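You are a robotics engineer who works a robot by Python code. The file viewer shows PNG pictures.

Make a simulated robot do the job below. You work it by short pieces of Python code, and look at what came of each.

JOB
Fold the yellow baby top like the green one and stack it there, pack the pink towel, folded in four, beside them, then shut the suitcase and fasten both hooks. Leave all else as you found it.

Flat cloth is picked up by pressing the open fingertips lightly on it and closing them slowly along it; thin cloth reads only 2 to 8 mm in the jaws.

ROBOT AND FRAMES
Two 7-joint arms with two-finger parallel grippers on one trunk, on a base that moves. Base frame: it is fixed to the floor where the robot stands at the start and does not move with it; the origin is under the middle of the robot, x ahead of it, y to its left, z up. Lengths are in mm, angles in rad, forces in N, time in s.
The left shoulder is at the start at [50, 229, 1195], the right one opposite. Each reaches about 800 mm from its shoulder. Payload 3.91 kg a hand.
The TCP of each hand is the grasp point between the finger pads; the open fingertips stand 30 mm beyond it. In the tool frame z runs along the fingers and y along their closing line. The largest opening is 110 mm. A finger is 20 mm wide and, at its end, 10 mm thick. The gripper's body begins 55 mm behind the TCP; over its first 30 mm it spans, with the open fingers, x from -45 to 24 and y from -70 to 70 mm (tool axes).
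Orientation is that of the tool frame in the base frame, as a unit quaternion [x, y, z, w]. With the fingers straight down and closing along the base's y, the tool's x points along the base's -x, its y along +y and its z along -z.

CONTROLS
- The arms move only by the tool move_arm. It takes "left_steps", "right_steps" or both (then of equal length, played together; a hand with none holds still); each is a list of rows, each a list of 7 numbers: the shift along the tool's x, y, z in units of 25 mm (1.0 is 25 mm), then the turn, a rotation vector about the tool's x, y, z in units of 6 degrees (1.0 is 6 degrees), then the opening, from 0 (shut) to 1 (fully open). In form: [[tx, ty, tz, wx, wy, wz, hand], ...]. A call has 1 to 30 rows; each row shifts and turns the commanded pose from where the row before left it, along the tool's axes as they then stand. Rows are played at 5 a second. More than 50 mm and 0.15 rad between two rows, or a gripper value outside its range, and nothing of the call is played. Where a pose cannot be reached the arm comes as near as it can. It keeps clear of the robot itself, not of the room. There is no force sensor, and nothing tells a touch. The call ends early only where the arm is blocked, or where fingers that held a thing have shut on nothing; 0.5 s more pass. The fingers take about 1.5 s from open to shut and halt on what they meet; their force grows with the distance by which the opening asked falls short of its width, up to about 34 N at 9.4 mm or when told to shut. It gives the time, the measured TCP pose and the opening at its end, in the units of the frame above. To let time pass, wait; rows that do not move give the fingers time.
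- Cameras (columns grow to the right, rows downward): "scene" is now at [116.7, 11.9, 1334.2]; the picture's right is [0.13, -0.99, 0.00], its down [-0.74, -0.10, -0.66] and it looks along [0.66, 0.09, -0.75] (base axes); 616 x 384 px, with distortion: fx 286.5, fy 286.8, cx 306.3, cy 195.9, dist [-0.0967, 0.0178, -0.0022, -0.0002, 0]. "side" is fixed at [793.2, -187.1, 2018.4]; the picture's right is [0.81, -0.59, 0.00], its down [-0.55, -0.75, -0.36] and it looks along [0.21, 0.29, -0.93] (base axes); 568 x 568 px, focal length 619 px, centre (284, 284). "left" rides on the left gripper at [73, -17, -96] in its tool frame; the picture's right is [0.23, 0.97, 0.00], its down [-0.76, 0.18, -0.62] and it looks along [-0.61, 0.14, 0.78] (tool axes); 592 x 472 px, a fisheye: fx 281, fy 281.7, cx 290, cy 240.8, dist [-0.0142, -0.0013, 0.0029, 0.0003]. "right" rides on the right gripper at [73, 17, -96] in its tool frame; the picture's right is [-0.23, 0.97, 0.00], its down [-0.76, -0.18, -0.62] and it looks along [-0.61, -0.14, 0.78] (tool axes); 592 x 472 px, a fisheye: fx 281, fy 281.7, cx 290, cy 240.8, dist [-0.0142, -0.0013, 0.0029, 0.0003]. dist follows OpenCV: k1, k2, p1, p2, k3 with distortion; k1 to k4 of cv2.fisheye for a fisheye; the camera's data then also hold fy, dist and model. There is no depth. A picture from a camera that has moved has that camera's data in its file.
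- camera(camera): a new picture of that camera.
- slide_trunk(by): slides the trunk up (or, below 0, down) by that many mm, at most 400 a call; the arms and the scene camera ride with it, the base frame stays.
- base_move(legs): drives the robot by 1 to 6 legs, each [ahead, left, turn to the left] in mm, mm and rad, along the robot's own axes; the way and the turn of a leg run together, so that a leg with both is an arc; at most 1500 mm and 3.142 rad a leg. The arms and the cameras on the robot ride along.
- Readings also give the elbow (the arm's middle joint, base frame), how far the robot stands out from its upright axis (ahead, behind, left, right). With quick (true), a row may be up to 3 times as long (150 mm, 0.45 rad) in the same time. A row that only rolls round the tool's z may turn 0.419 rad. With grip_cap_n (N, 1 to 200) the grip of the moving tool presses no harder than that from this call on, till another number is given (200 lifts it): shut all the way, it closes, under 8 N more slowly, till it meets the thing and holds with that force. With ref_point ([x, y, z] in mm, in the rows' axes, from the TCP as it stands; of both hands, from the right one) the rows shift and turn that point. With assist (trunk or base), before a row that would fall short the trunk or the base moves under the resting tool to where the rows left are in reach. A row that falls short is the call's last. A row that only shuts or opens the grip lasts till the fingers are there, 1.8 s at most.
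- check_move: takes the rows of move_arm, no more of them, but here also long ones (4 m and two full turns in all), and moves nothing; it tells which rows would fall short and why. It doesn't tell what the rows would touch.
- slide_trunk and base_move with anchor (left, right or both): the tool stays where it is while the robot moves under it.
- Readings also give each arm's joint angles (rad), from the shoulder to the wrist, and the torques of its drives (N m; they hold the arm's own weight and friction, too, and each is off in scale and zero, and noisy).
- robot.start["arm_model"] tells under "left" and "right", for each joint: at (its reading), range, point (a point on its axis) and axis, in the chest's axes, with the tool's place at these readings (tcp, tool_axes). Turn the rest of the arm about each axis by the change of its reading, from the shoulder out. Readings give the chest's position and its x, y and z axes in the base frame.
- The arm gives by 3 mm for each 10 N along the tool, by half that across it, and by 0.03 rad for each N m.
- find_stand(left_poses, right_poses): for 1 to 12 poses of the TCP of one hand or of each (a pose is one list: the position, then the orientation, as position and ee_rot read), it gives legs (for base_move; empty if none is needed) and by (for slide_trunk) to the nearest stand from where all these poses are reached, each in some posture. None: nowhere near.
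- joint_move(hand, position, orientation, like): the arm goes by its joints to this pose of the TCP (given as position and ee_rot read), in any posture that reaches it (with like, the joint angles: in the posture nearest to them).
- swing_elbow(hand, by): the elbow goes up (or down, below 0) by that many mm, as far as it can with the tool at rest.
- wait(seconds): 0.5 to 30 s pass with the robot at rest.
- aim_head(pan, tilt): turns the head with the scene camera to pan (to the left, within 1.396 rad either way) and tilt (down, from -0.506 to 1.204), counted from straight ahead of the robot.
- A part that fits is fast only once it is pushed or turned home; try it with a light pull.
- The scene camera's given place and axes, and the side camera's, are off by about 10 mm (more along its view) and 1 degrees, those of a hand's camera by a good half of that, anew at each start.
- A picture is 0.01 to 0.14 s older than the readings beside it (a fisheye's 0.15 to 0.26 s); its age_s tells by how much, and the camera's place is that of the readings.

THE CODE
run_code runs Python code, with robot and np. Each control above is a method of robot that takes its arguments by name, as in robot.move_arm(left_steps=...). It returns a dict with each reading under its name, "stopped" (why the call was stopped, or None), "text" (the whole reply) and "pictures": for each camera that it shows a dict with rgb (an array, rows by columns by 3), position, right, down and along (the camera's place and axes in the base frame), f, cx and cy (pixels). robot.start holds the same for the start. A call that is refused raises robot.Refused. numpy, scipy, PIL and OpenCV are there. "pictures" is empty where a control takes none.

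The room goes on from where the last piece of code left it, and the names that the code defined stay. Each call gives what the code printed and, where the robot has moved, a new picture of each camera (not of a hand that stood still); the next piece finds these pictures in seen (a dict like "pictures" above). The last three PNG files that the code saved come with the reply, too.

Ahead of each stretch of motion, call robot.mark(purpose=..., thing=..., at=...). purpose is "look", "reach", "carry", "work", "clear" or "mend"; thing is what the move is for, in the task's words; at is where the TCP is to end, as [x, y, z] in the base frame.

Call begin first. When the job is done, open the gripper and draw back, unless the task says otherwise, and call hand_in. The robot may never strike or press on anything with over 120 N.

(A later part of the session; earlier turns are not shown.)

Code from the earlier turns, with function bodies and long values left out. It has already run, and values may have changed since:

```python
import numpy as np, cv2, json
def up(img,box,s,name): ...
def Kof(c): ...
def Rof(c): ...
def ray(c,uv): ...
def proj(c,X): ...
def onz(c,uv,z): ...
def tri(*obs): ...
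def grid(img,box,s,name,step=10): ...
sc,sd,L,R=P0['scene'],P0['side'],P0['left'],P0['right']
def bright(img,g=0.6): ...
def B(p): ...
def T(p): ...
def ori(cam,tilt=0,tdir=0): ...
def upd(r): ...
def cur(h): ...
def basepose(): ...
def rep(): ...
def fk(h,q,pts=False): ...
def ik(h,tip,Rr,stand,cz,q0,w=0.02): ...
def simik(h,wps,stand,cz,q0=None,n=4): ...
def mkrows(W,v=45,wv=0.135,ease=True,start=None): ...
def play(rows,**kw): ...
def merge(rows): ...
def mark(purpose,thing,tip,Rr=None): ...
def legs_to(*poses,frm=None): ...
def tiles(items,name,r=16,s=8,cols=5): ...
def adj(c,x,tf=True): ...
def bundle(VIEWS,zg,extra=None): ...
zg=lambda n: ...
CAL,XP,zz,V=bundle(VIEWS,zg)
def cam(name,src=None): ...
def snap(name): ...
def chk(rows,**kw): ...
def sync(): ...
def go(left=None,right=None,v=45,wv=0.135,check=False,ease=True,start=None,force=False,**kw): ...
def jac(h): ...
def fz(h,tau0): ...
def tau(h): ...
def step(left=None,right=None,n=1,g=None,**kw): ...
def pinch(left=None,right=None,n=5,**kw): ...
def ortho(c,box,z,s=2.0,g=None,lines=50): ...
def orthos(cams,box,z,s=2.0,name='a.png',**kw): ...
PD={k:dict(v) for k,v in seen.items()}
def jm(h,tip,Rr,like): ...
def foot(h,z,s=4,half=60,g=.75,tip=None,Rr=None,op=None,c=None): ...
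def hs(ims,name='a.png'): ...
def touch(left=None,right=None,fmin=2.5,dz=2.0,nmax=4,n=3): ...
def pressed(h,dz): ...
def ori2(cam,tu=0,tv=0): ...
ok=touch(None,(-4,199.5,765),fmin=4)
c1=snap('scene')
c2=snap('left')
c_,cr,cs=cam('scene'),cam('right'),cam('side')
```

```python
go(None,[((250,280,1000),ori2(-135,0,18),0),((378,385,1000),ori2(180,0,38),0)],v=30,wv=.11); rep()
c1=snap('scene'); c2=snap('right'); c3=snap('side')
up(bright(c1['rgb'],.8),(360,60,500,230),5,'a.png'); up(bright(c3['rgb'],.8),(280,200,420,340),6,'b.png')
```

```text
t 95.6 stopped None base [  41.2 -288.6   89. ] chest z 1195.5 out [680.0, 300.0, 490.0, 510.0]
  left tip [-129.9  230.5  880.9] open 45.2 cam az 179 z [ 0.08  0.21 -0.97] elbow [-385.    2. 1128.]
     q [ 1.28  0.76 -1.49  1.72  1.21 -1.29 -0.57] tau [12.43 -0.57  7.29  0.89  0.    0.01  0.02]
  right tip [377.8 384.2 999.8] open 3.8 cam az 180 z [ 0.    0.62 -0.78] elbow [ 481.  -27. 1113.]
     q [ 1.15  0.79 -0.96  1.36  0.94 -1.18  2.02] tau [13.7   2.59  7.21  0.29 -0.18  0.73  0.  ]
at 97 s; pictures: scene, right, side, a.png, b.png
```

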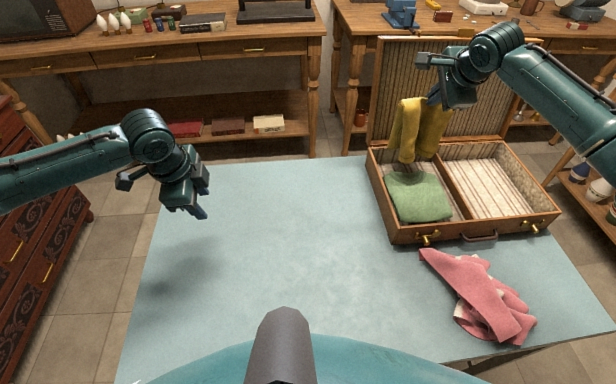

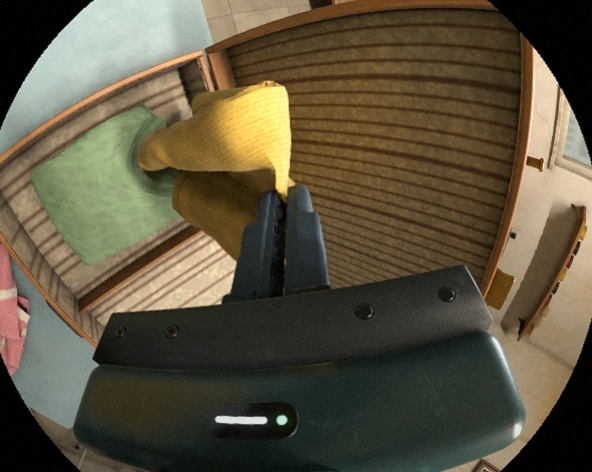

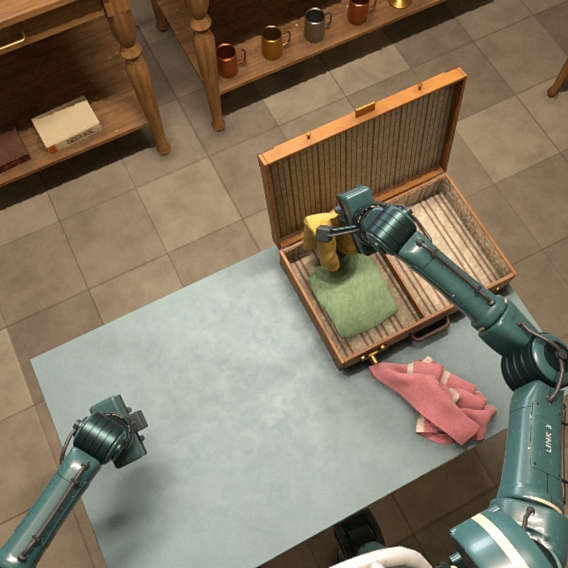

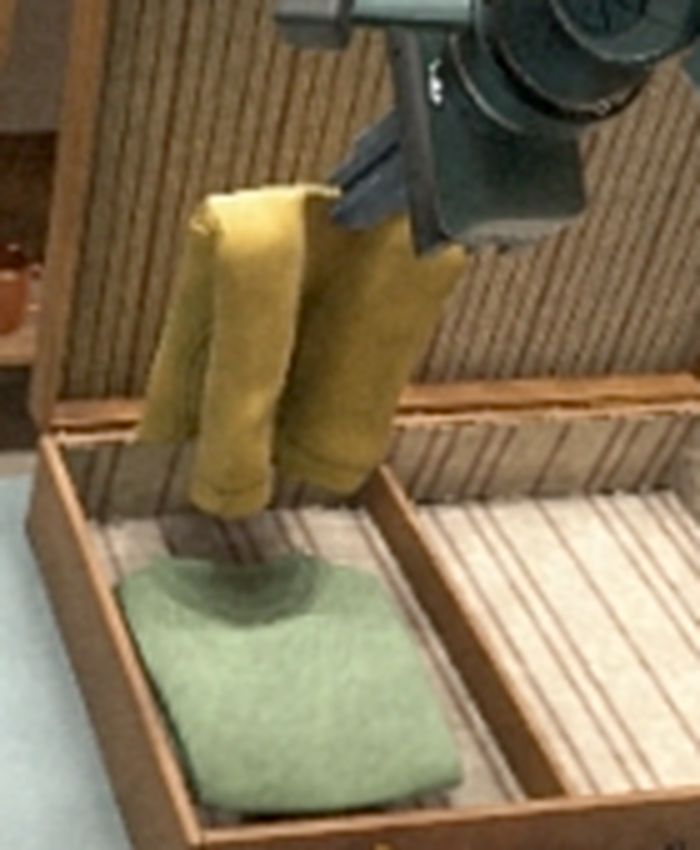

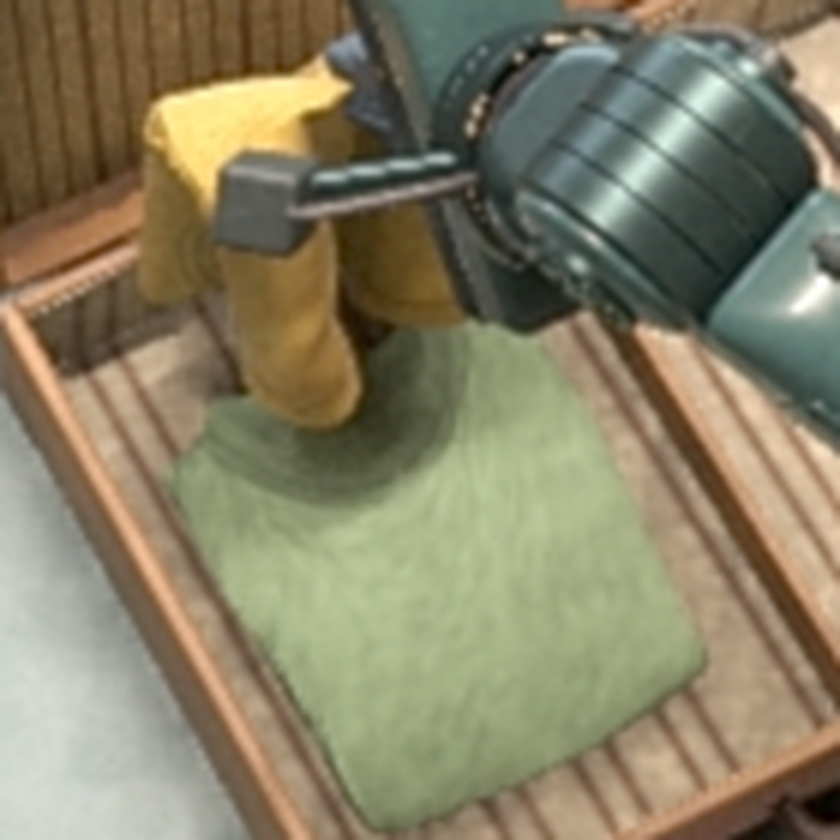

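```python
PE={k:dict(v) for k,v in seen.items()}
c_,cr,cs=cam('scene'),cam('right'),cam('side')
print('hem pleat',tri((c_,(406,162)),(cs,(332,270)),(cr,(140,162))))
print('chest corner',tri((c_,(388.5,148)),(cs,(305,250))))
print('left fold corner',tri((c_,(399,105)),(cs,(304.5,221)),(cr,(272,83))))
print('right hem end',tri((c_,(428,158)),(cr,(174,205))))
print('pin L',tri((cs,(308.5,133.5)),(cr,(527,163)),(adj(PD['scene'],CAL['scene']),(416,32))))
grid(seen['right']['rgb'],(180,0,592,360),3,'a.png'); grid(PD['scene']['rgb'],(350,10,580,260),4,'b.png'); grid(sd['rgb'],(245,55,485,265),4,'c.png')
```

```text
hem pleat (array([347.49, 336.64, 857.38]), [array([1.4, 0.1]), array([ 0.9, -0.1]), array([-0.3, -5.7])])
chest corner (array([320.71, 405.5 , 847.52]), [array([-0.3, -0. ]), array([ 0.3, -0. ])])
left fold corner (array([319.43, 410.05, 974.29]), [array([-1. , -0.3]), array([0.7, 0.1]), array([-0.5,  2. ])])
right hem end (array([405.92, 346.64, 857.14]), [array([-0.,  0.]), array([0. , 0.1])])
pin L (array([ 371.64,  507.34, 1099.38]), [array([-1.3, -0.4]), array([ 3.2, -2.9]), array([1.8, 1.4])])
at 97 s; pictures: a.png, b.png, c.png
```

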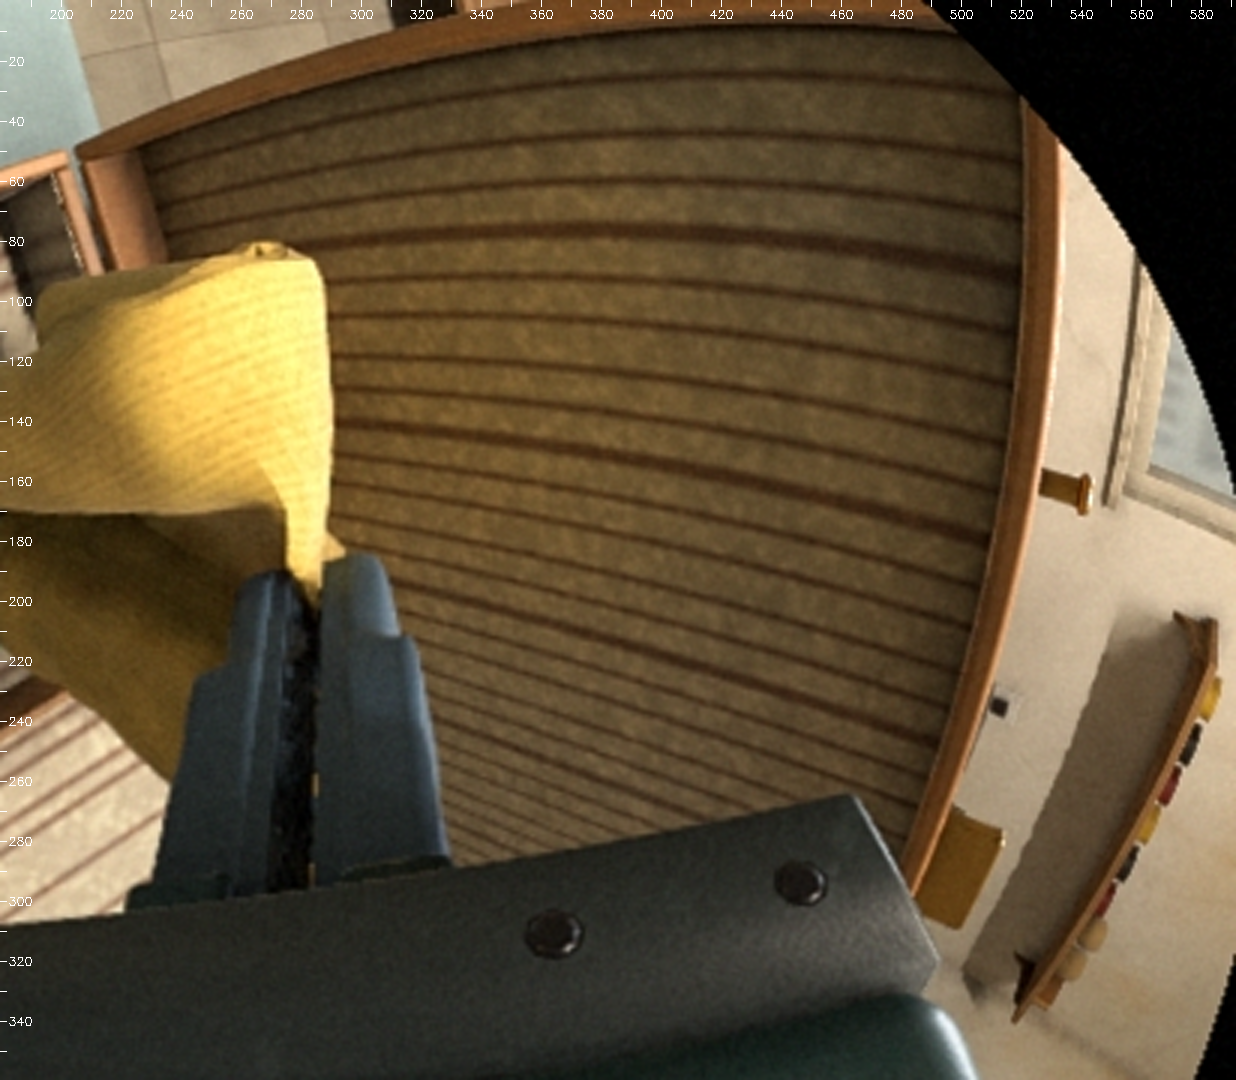

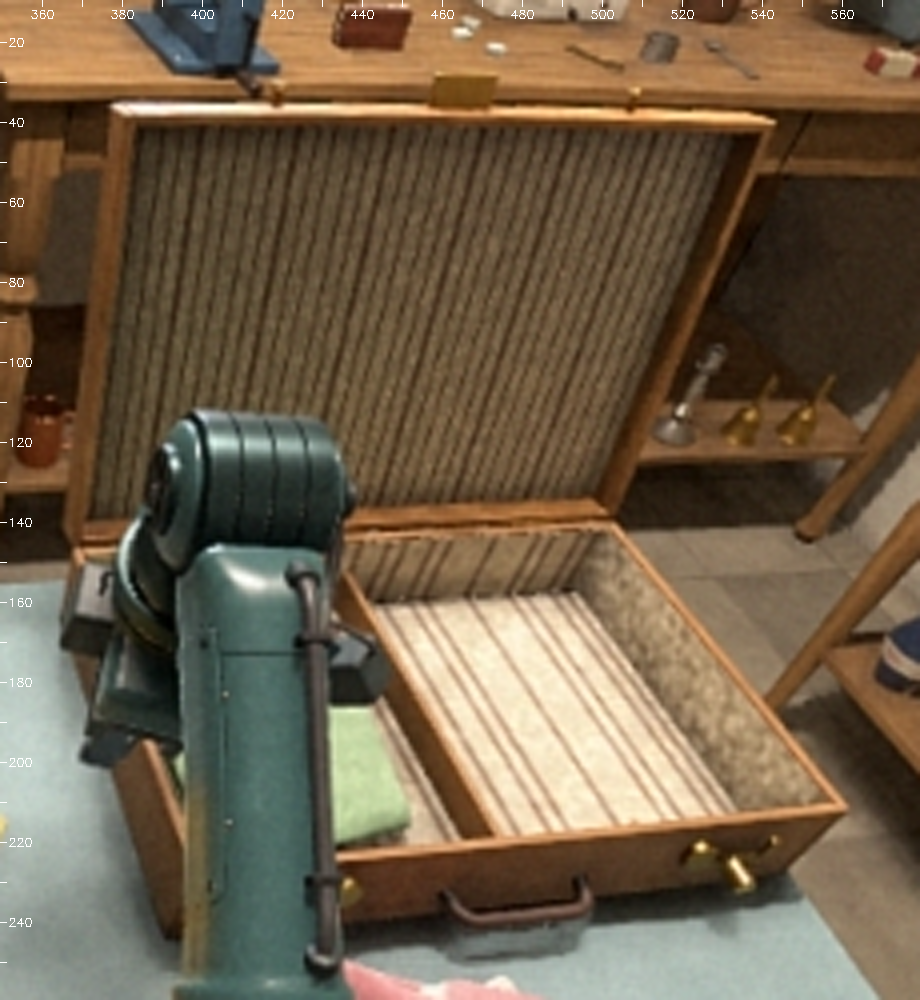

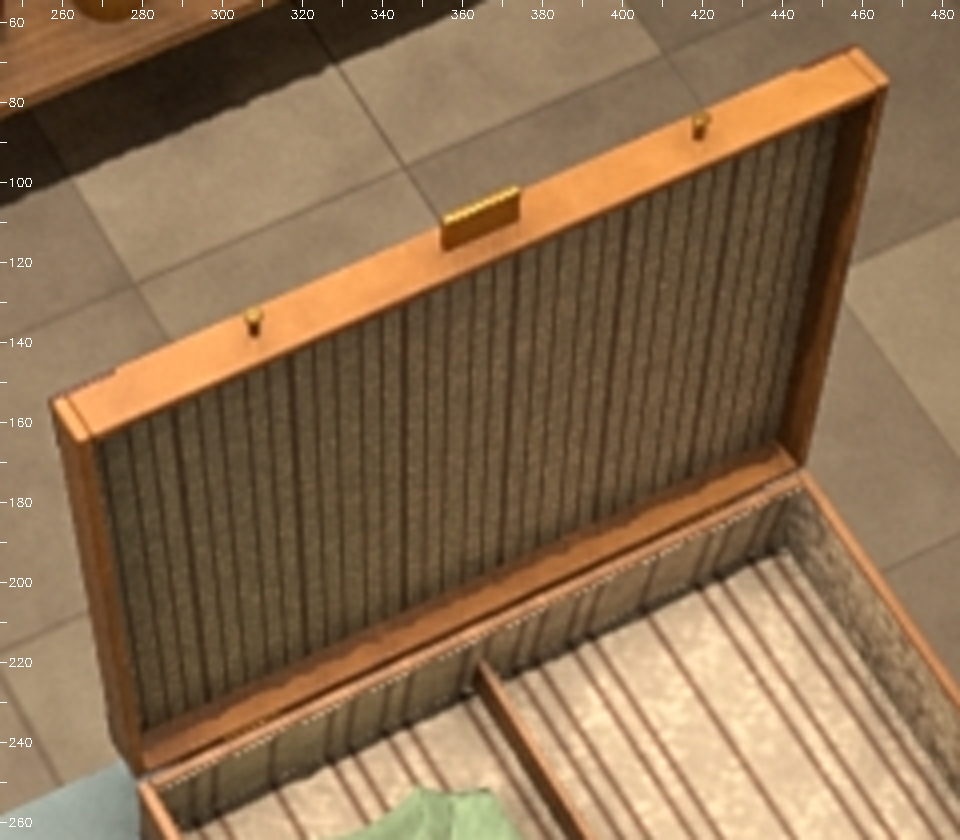

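```python
W=[((377,398,960),ori2(180,0,40),0),((377,422,932),ori2(180,0,42),0),((377,392,922),ori2(180,0,42),0),((377,335,915),ori2(180,0,40),0),((377,288,888),ori2(180,0,36),0),((377,252,848),ori2(180,0,30),0),((377,232,815),ori2(180,0,26),0)]
go(None,W,v=20); rep()
c1=snap('scene'); c2=snap('right'); c3=snap('side')
up(bright(c1['rgb'],.8),(360,120,500,250),6,'a.png'); up(bright(c3['rgb'],.8),(280,220,420,360),6,'b.png')
```

```text
t 101.4 stopped None base [  41.2 -288.6   89. ] chest z 1195.1 out [550.0, 300.0, 490.0, 560.0]
  left tip [-130.   230.4  880.9] open 45.2 cam az 179 z [ 0.08  0.21 -0.97] elbow [-385.    2. 1127.]
     q [ 1.28  0.76 -1.49  1.72  1.21 -1.29 -0.57] tau [12.42 -0.58  7.28  0.88  0.01 -0.01  0.05]
  right tip [377.7 231.8 815.7] open 3.8 cam az -180 z [-0.01  0.44 -0.9 ] elbow [ 527. -119. 1072.]
     q [ 0.73  1.03 -1.05  1.71  0.86 -1.04  2.25] tau [ 8.32  5.31  6.95  0.48 -0.17  0.37  0.09]
at 102 s; pictures: scene, right, side, a.png, b.png
```

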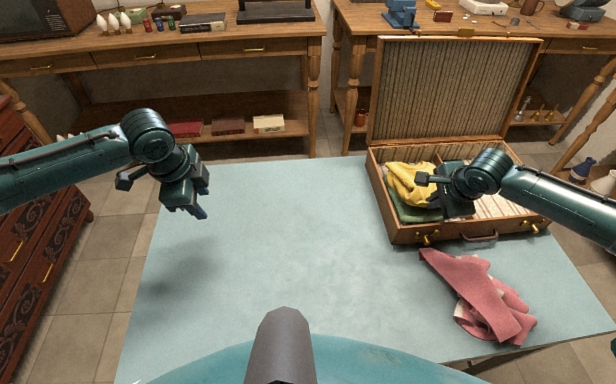

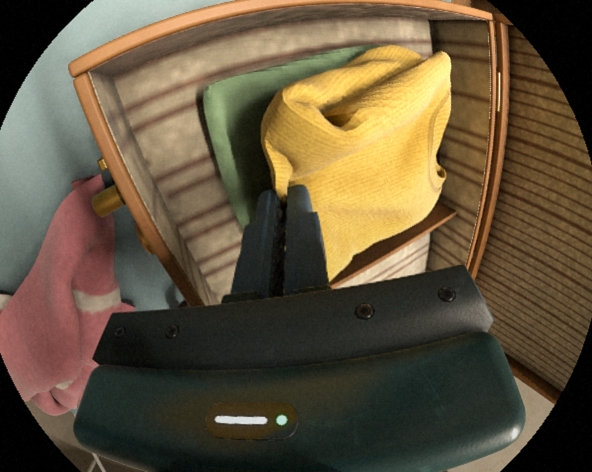

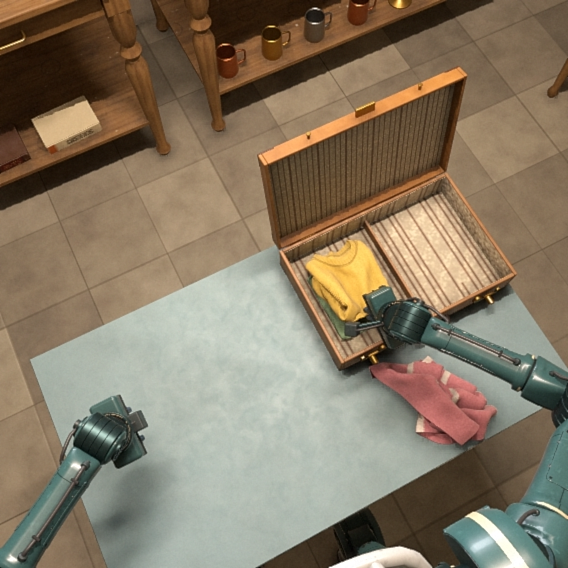

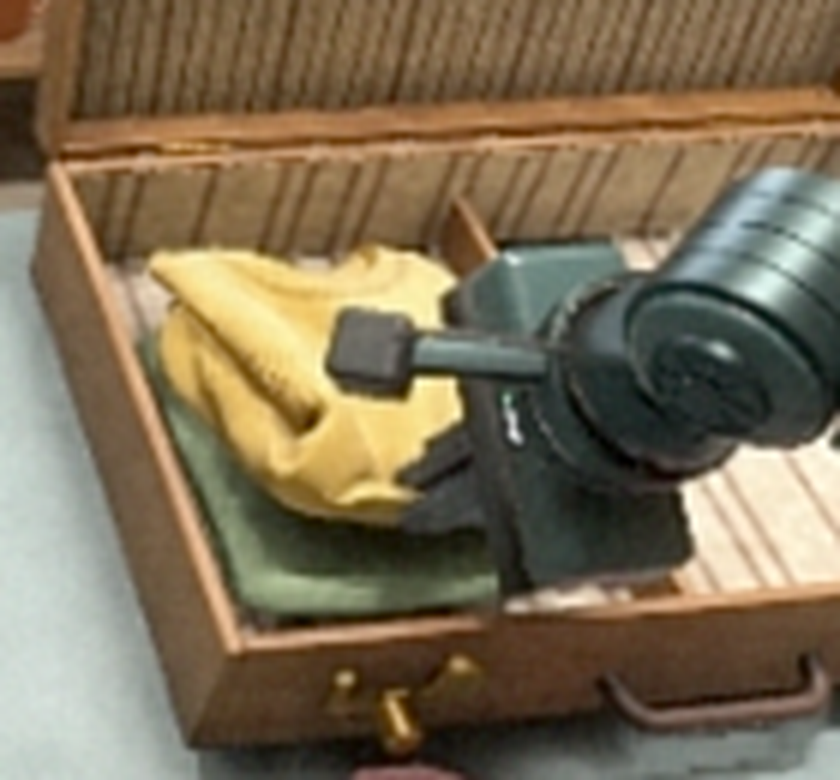

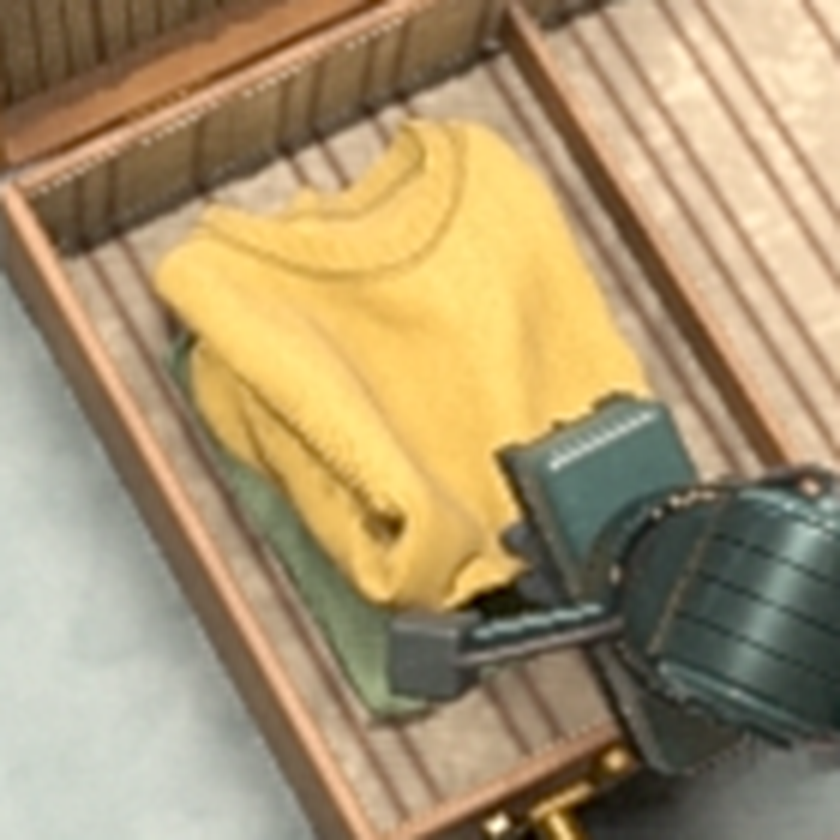

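```python
go(None,[((375,218,806),ori2(180,0,24),0),((374,210,802),ori2(180,0,22),0)],v=12); rep()
c1=snap('scene'); c2=snap('right'); c3=snap('side')
up(c2['rgb'],(180,20,480,310),3,'a.png'); orthos([c1,c3,c2],(270,160,490,440),798,2.4,'b.png')
```

```text
t 102.7 stopped None base [  41.2 -288.6   89. ] chest z 1195.1 out [550.0, 300.0, 490.0, 560.0]
  left tip [-130.   230.5  880.9] open 45.2 cam az 179 z [ 0.08  0.21 -0.97] elbow [-385.    2. 1127.]
     q [ 1.28  0.76 -1.49  1.72  1.21 -1.29 -0.57] tau [12.53 -0.56  7.19  0.95  0.    0.01  0.06]
  right tip [374.3 209.8 802.7] open 3.8 cam az 180 z [ 0.01  0.37 -0.93] elbow [ 527. -123. 1070.]
     q [ 0.71  1.03 -1.06  1.74  0.87 -1.09  2.27] tau [ 8.01  5.25  6.28  0.56  0.23  0.01 -0.04]
at 104 s; pictures: scene, right, side, a.png, b.png
```

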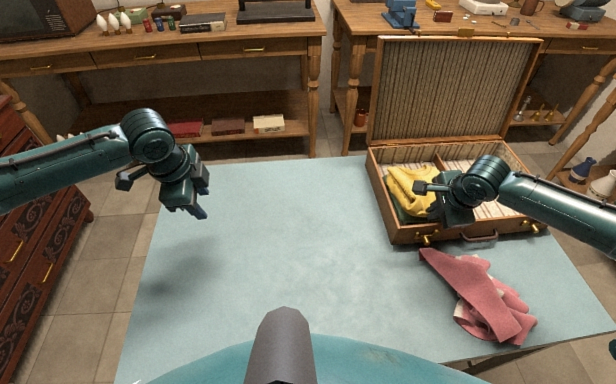

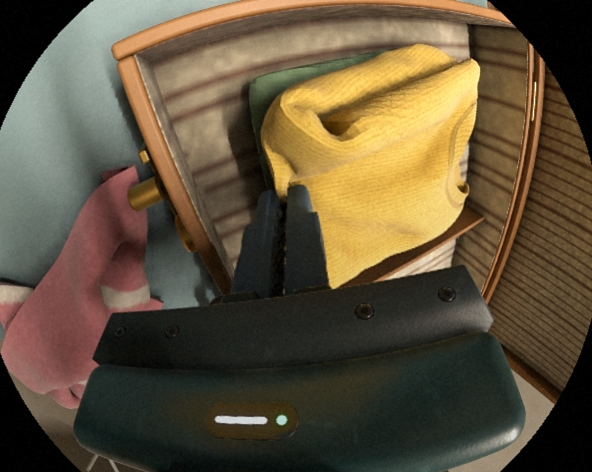

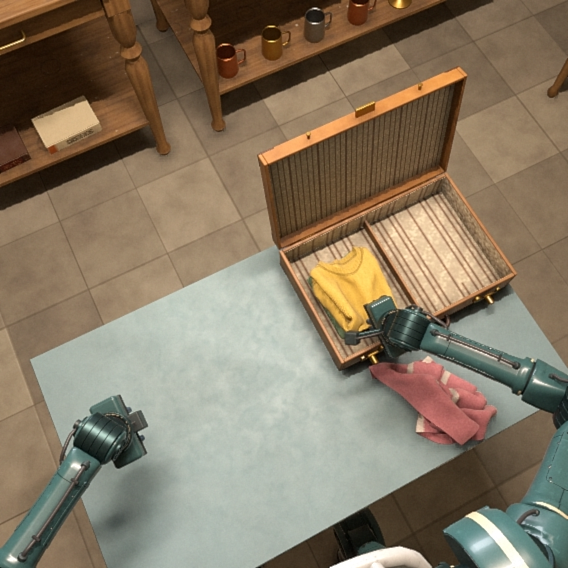

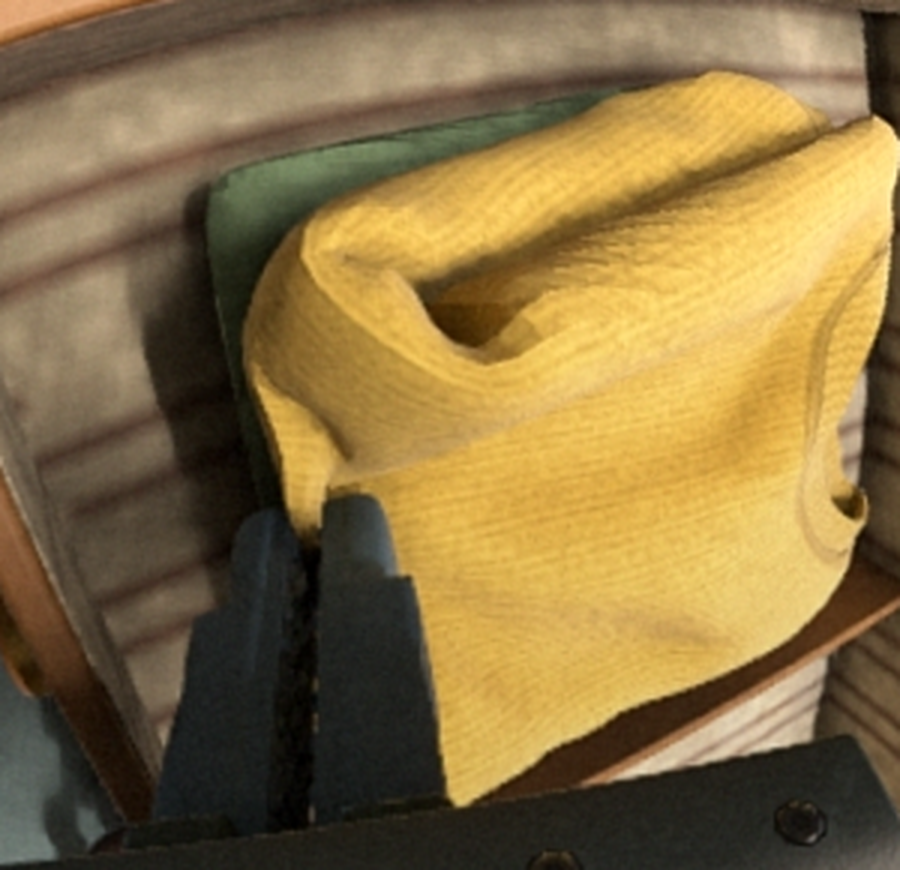

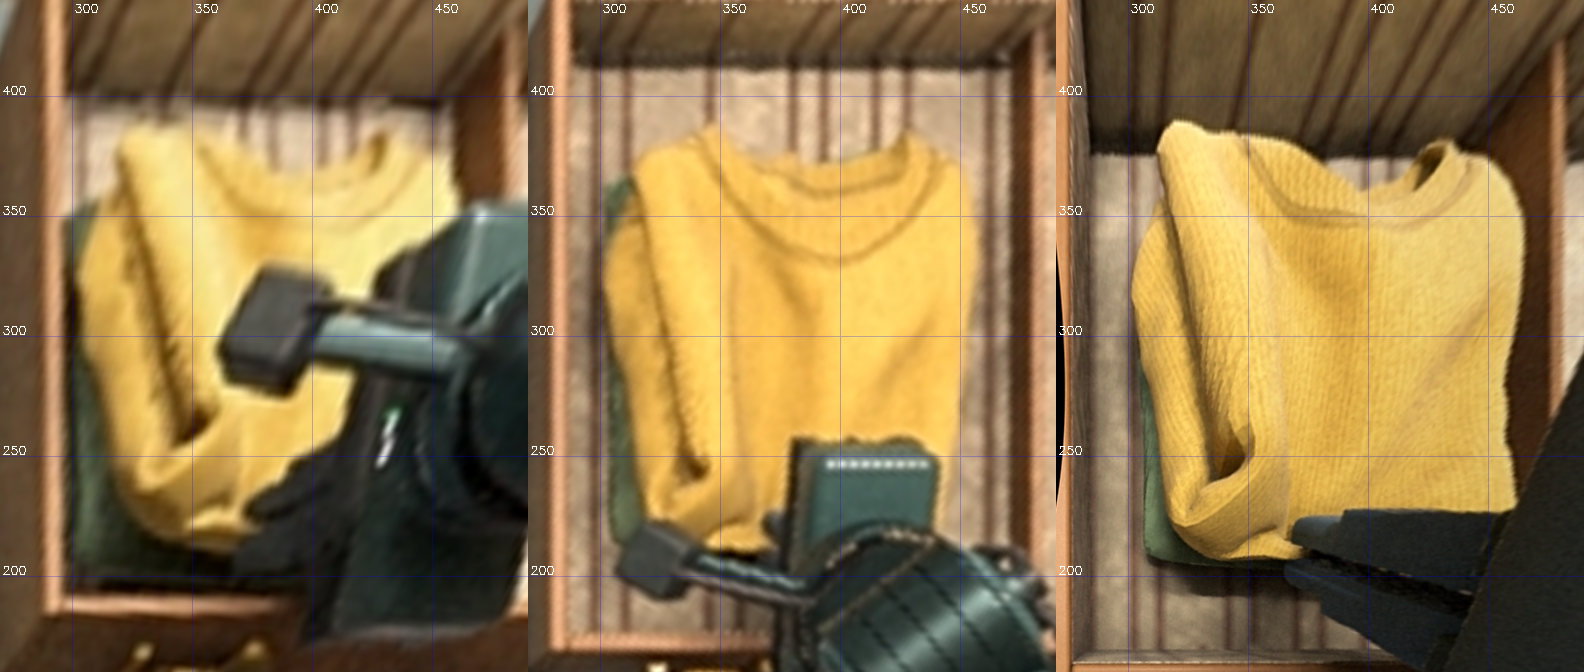

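```python
mark('clear','yellow baby top',(400,170,900))
go(None,[((374,208,802),ori2(180,0,22),26),((374,198,812),ori2(180,0,22),30),((380,185,850),ori2(180,0,20),34),((400,170,900),ori2(-170,0,18),36)],v=25); rep()
c1=snap('scene'); c2=snap('right'); c3=snap('side')
up(c2['rgb'],(160,20,460,310),3,'a.png'); orthos([c1,c3,c2],(270,160,490,440),798,2.4,'b.png')
```

```text
t 106.8 stopped None base [  41.2 -288.6   89. ] chest z 1195.5 out [550.0, 300.0, 490.0, 590.0]
  left tip [-130.   230.5  880.8] open 45.2 cam az 179 z [ 0.08  0.21 -0.97] elbow [-385.    2. 1127.]
     q [ 1.28  0.76 -1.49  1.72  1.21 -1.29 -0.57] tau [12.49 -0.68  7.23  1.04  0.    0.    0.03]
  right tip [399.1 169.6 899.8] open 36.4 cam az -170 z [-0.01  0.31 -0.95] elbow [ 560. -153. 1129.]
     q [ 0.83  1.26 -1.    1.95  1.14 -1.26  2.05] tau [ 7.35  5.48  7.2  -0.81 -0.15  0.26  0.05]
at 107 s; pictures: scene, right, side, a.png, b.png
```

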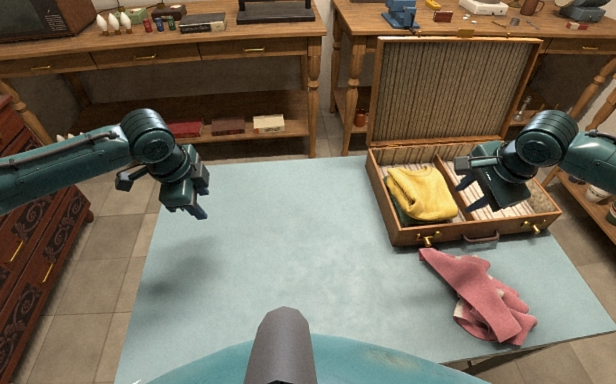

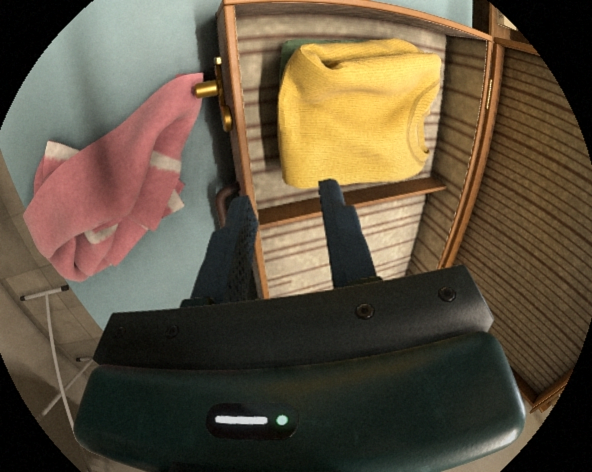

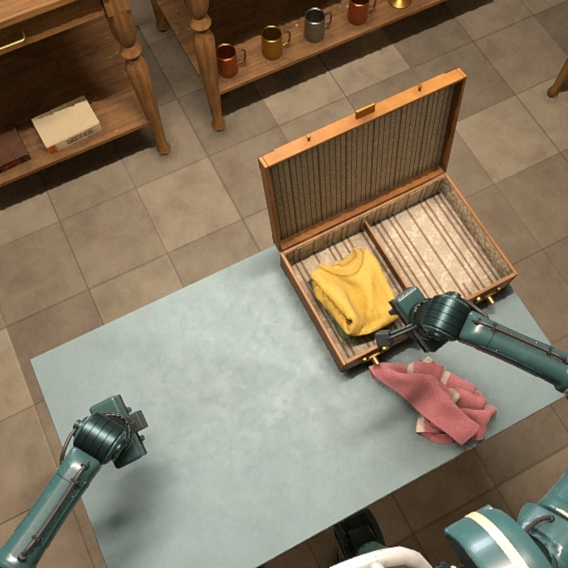

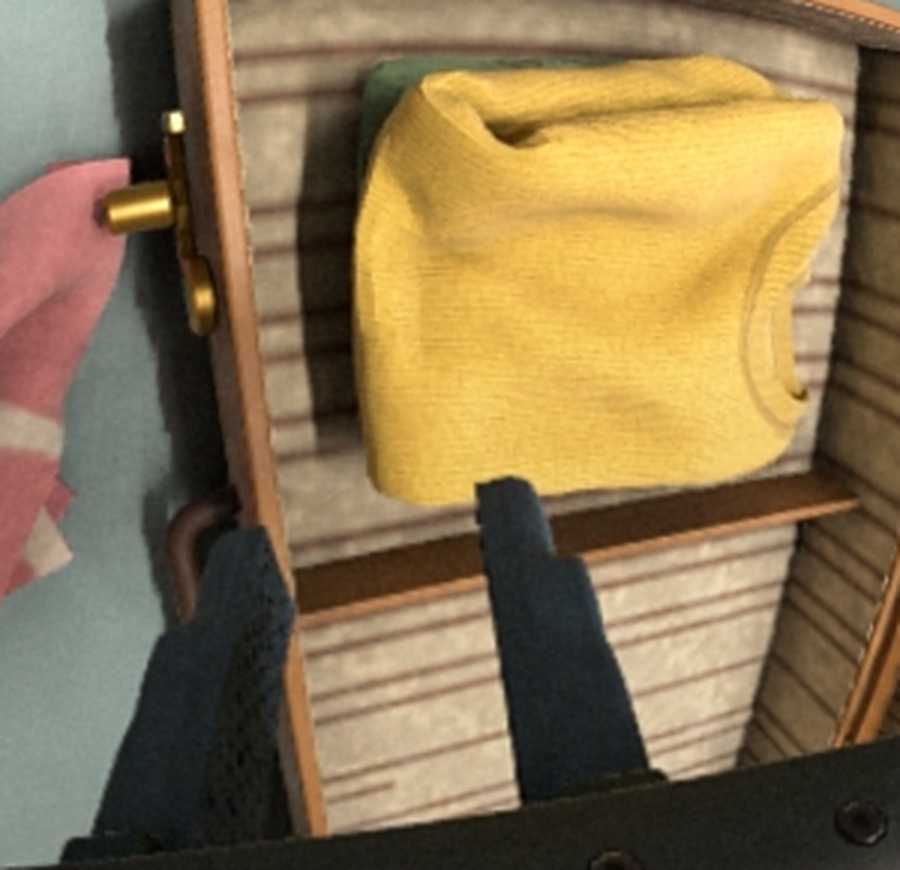

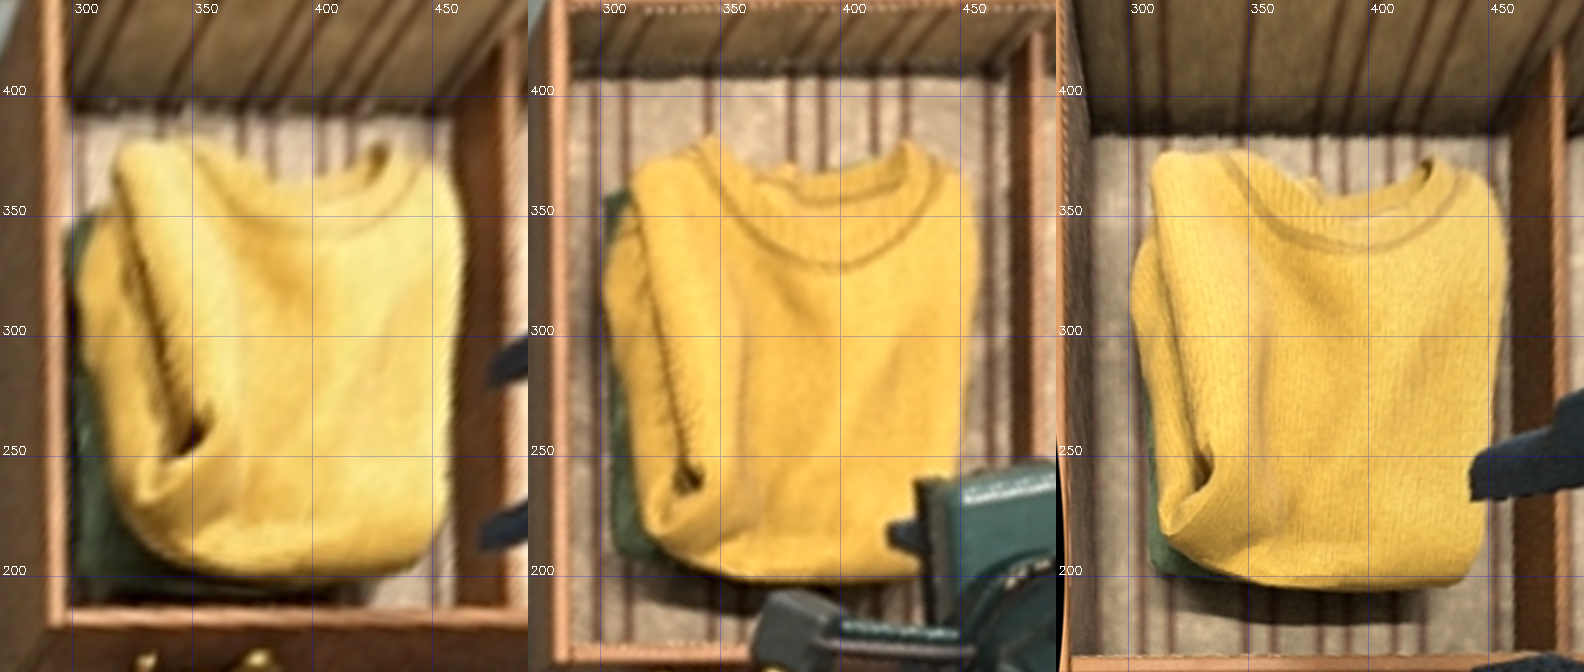

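```python
c_,cr,cs=cam('scene'),cam('right'),cam('side')
grid(seen['right']['rgb'],(260,20,460,200),6,'a.png'); grid(seen['scene']['rgb'],(375,155,470,235),12,'b.png',5); grid(seen['side']['rgb'],(300,235,410,345),10,'c.png',5)
```

```text
at 107 s; pictures: a.png, b.png, c.png
```

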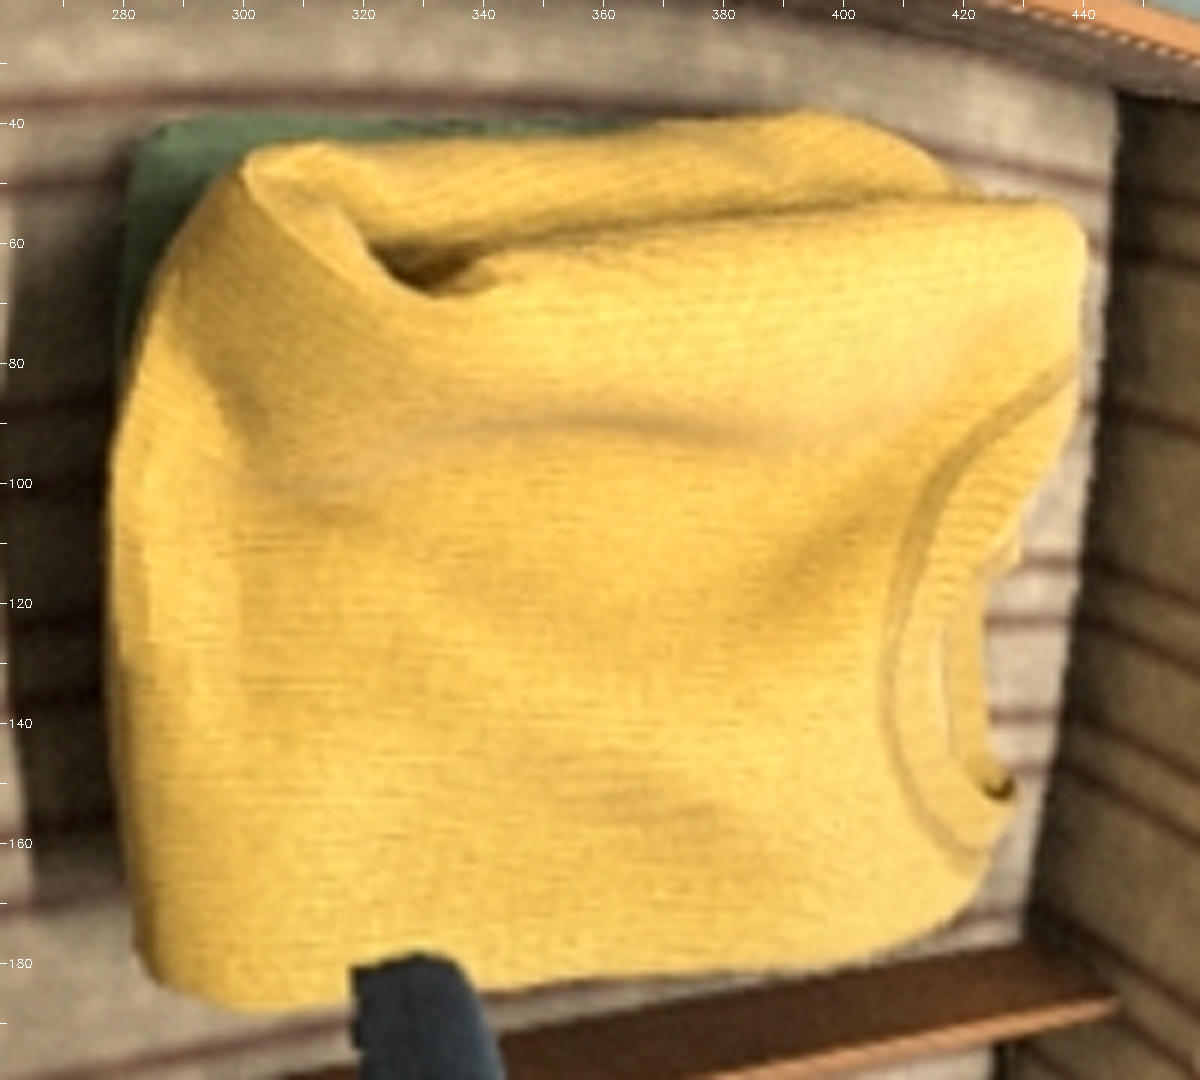

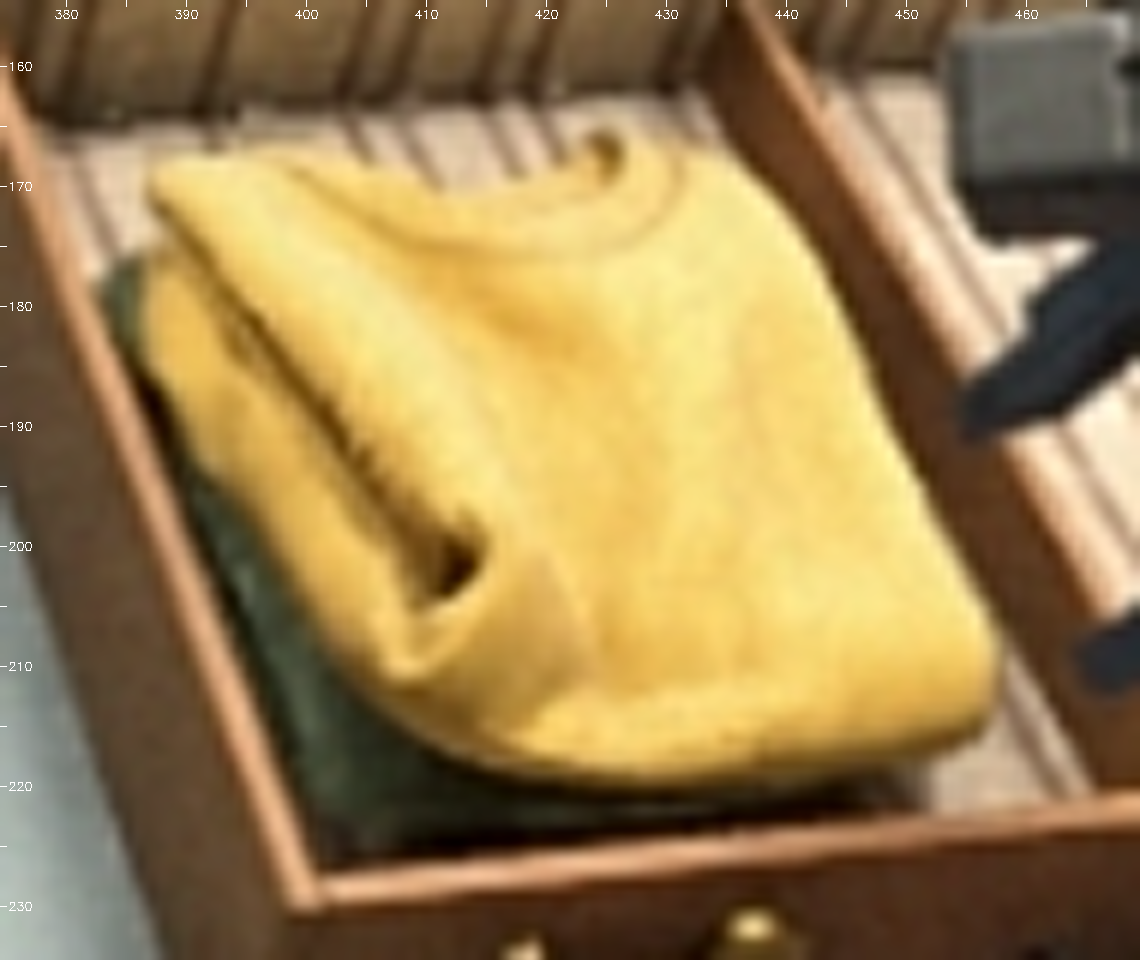

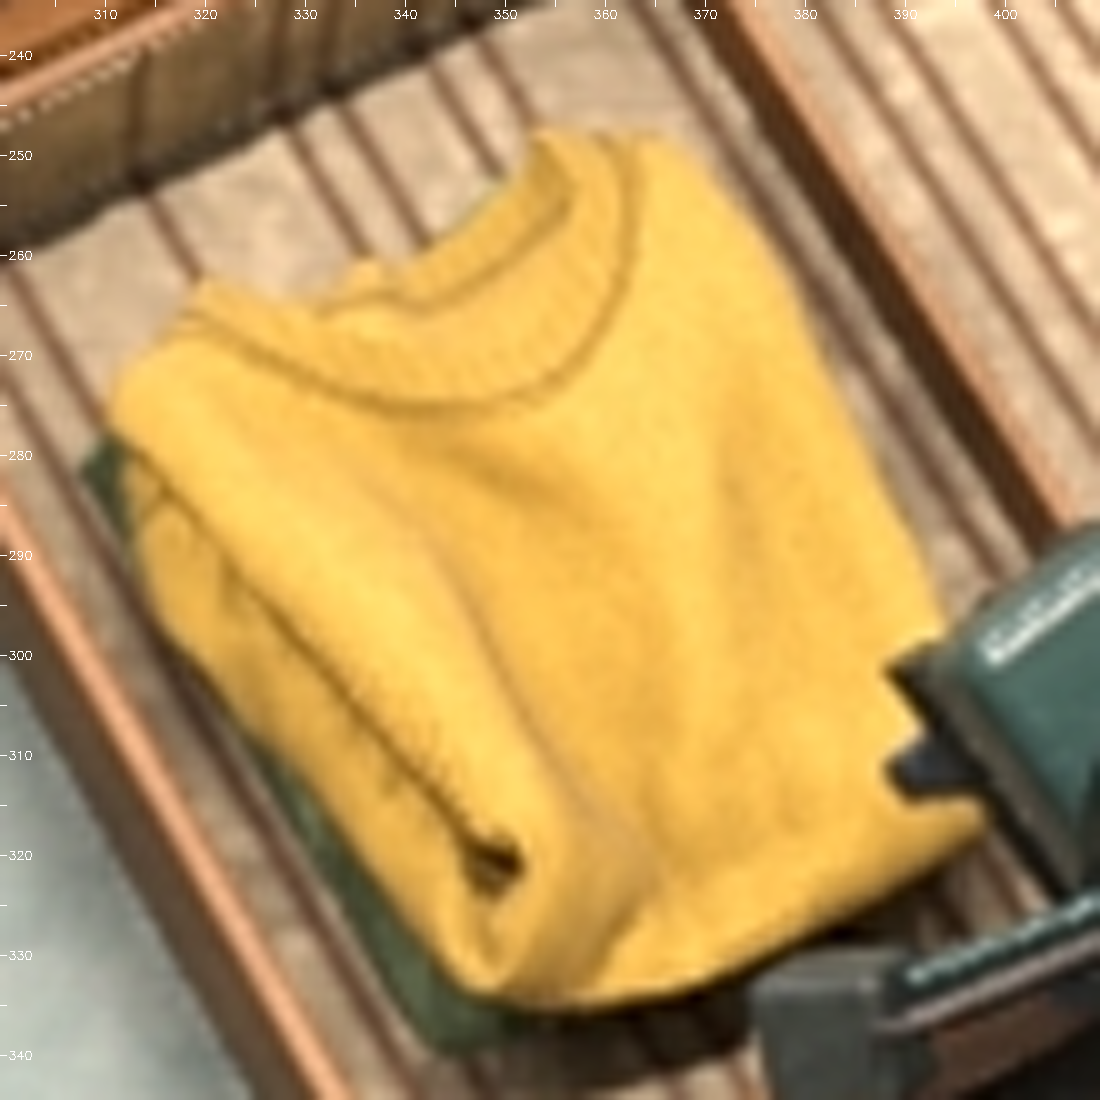

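```python
def t3(name,*obs):
    X,e=tri(*obs); print(name,X.round(0),np.abs(e).max()); return X
t3('loop top',(cr,(331,69)),(c_,(414,204.5)),(cs,(351.5,323)))
t3('corner',(cr,(300.5,48)),(c_,(407.5,211)),(cs,(347.5,333)))
t3('L shoulder',(cr,(437,54)),(c_,(386.5,169)),(cs,(310,275)))
t3('collar R',(cr,(428,151)),(c_,(424.5,165.5)),(cs,(353.5,247.5)))
t3('collar bottom',(cr,(407,130)),(c_,(418,176.3)),(cs,(347,274.7)))
t3('FR corner',(cr,(290,184)),(c_,(456.5,213)))
t3('green FL',(cr,(284,42)),(c_,(402,222)),(cs,(343,339)))
t3('case FL',(cr,(224,1)),(c_,(399.5,230)))
```

```text
loop top [334. 228. 827.] 2.6
corner [317. 213. 820.] 4.3
L shoulder [311. 364. 808.] 2.6
collar R [429. 383. 792.] 2.0
collar bottom [388. 329. 807.] 5.9
FR corner [429. 196. 821.] 0.0
green FL [311. 212. 782.] 3.7
case FL [278. 158. 831.] 2.5
at 107 s; pictures: none, as the robot has not moved
```

```python
mark('mend','yellow baby top: rolled-up edge',(426,212,850))
r=upd(robot.base_move(legs=legs_to((372,-288,90)),anchor='right')); rep()
r=upd(robot.aim_head(pan=0.0,tilt=0.88))
```

```text
t 113.9 stopped None base [ 365.7 -285.2   90. ] chest z 1195.5 out [550.0, 300.0, 490.0, 380.0]
  left tip [189.8 228.2 880.8] open 45.2 cam az -180 z [ 0.08  0.21 -0.97] elbow [ -62.   -4. 1128.]
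     q [ 1.28  0.76 -1.49  1.72  1.21 -1.29 -0.57] tau [12.58 -0.42  7.27  0.95 -0.02 -0.01  0.04]
  right tip [397.2 169.6 899.4] open 36.4 cam az -171 z [-0.    0.31 -0.95] elbow [ 680.   20. 1042.]
     q [ 1.01  0.34 -1.23  1.85  0.77 -1.74  2.69] tau [11.56 -1.51  6.56  1.02 -0.23  0.11  0.  ]
at 115 s; pictures: scene, left, side
```

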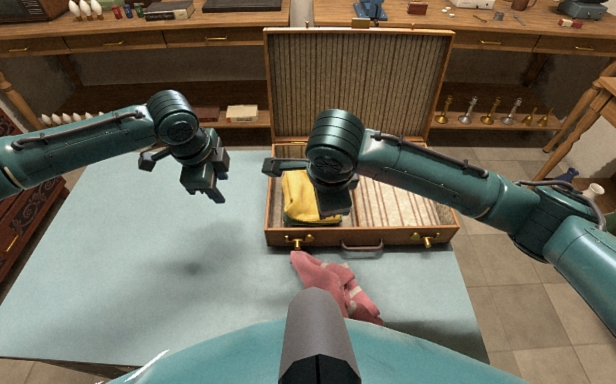

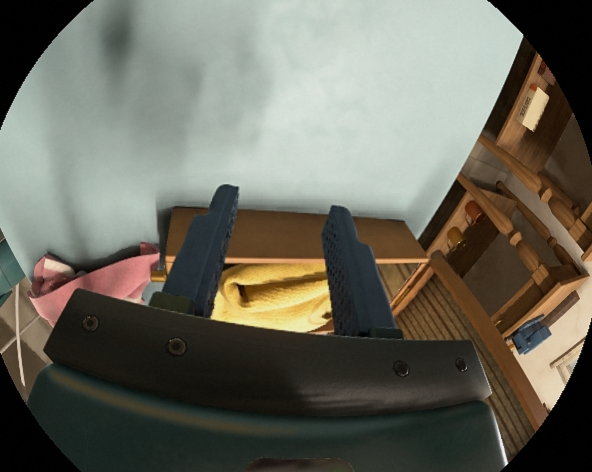

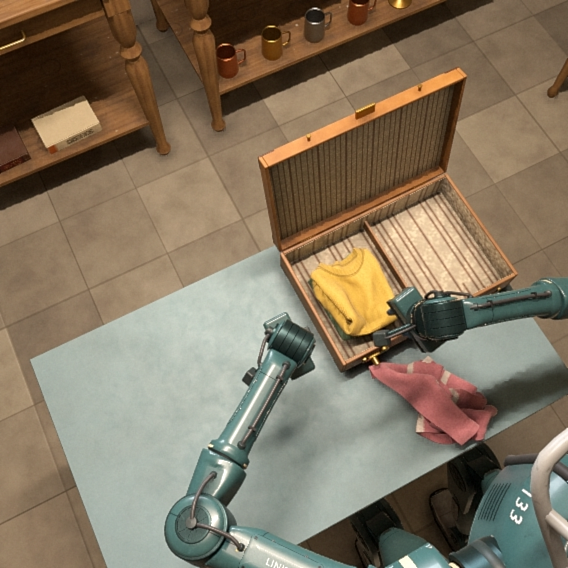

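```python
WR=[((420,185,890),ori2(-110,-2,14),36),((428,205,868),ori2(-35,-5,9),36),((426,210,842),ori2(0,-7,7),35)]
WL=[((225,226,880),ori2(180,7,9),45),((285,222,872),ori2(180,9,4),48),((324,220,850),ori2(180,10,2),50)]
go(WL,WR,wv=.145); rep()
cl,cr=snap('left'),snap('right')
hs([foot('left',815,c=cl,half=70),foot('right',800,c=cr,half=70)])
```

```text
t 119.8 stopped None base [ 365.8 -285.2   90. ] chest z 1195.0 out [560.0, 300.0, 390.0, 410.0]
  left tip [324.3 219.7 850.2] open 48.2 cam az 180 z [ 0.17  0.04 -0.98] elbow [  38.   46. 1099.]
     q [ 1.23  0.39 -1.49  1.43  1.32 -1.31 -0.53] tau [13.56 -1.05  6.88  1.57  0.12  0.06  0.1 ]
  right tip [425.8 209.5 842.3] open 36.4 cam az 1 z [-0.12  0.12 -0.99] elbow [ 712.   39. 1107.]
     q [ 1.26  0.45 -1.58  1.56  1.24 -1.26 -0.43] tau [13.02  0.08  7.13 -0.31 -0.05  0.25  0.02]
at 120 s; pictures: scene, right, left, side, a.png
```

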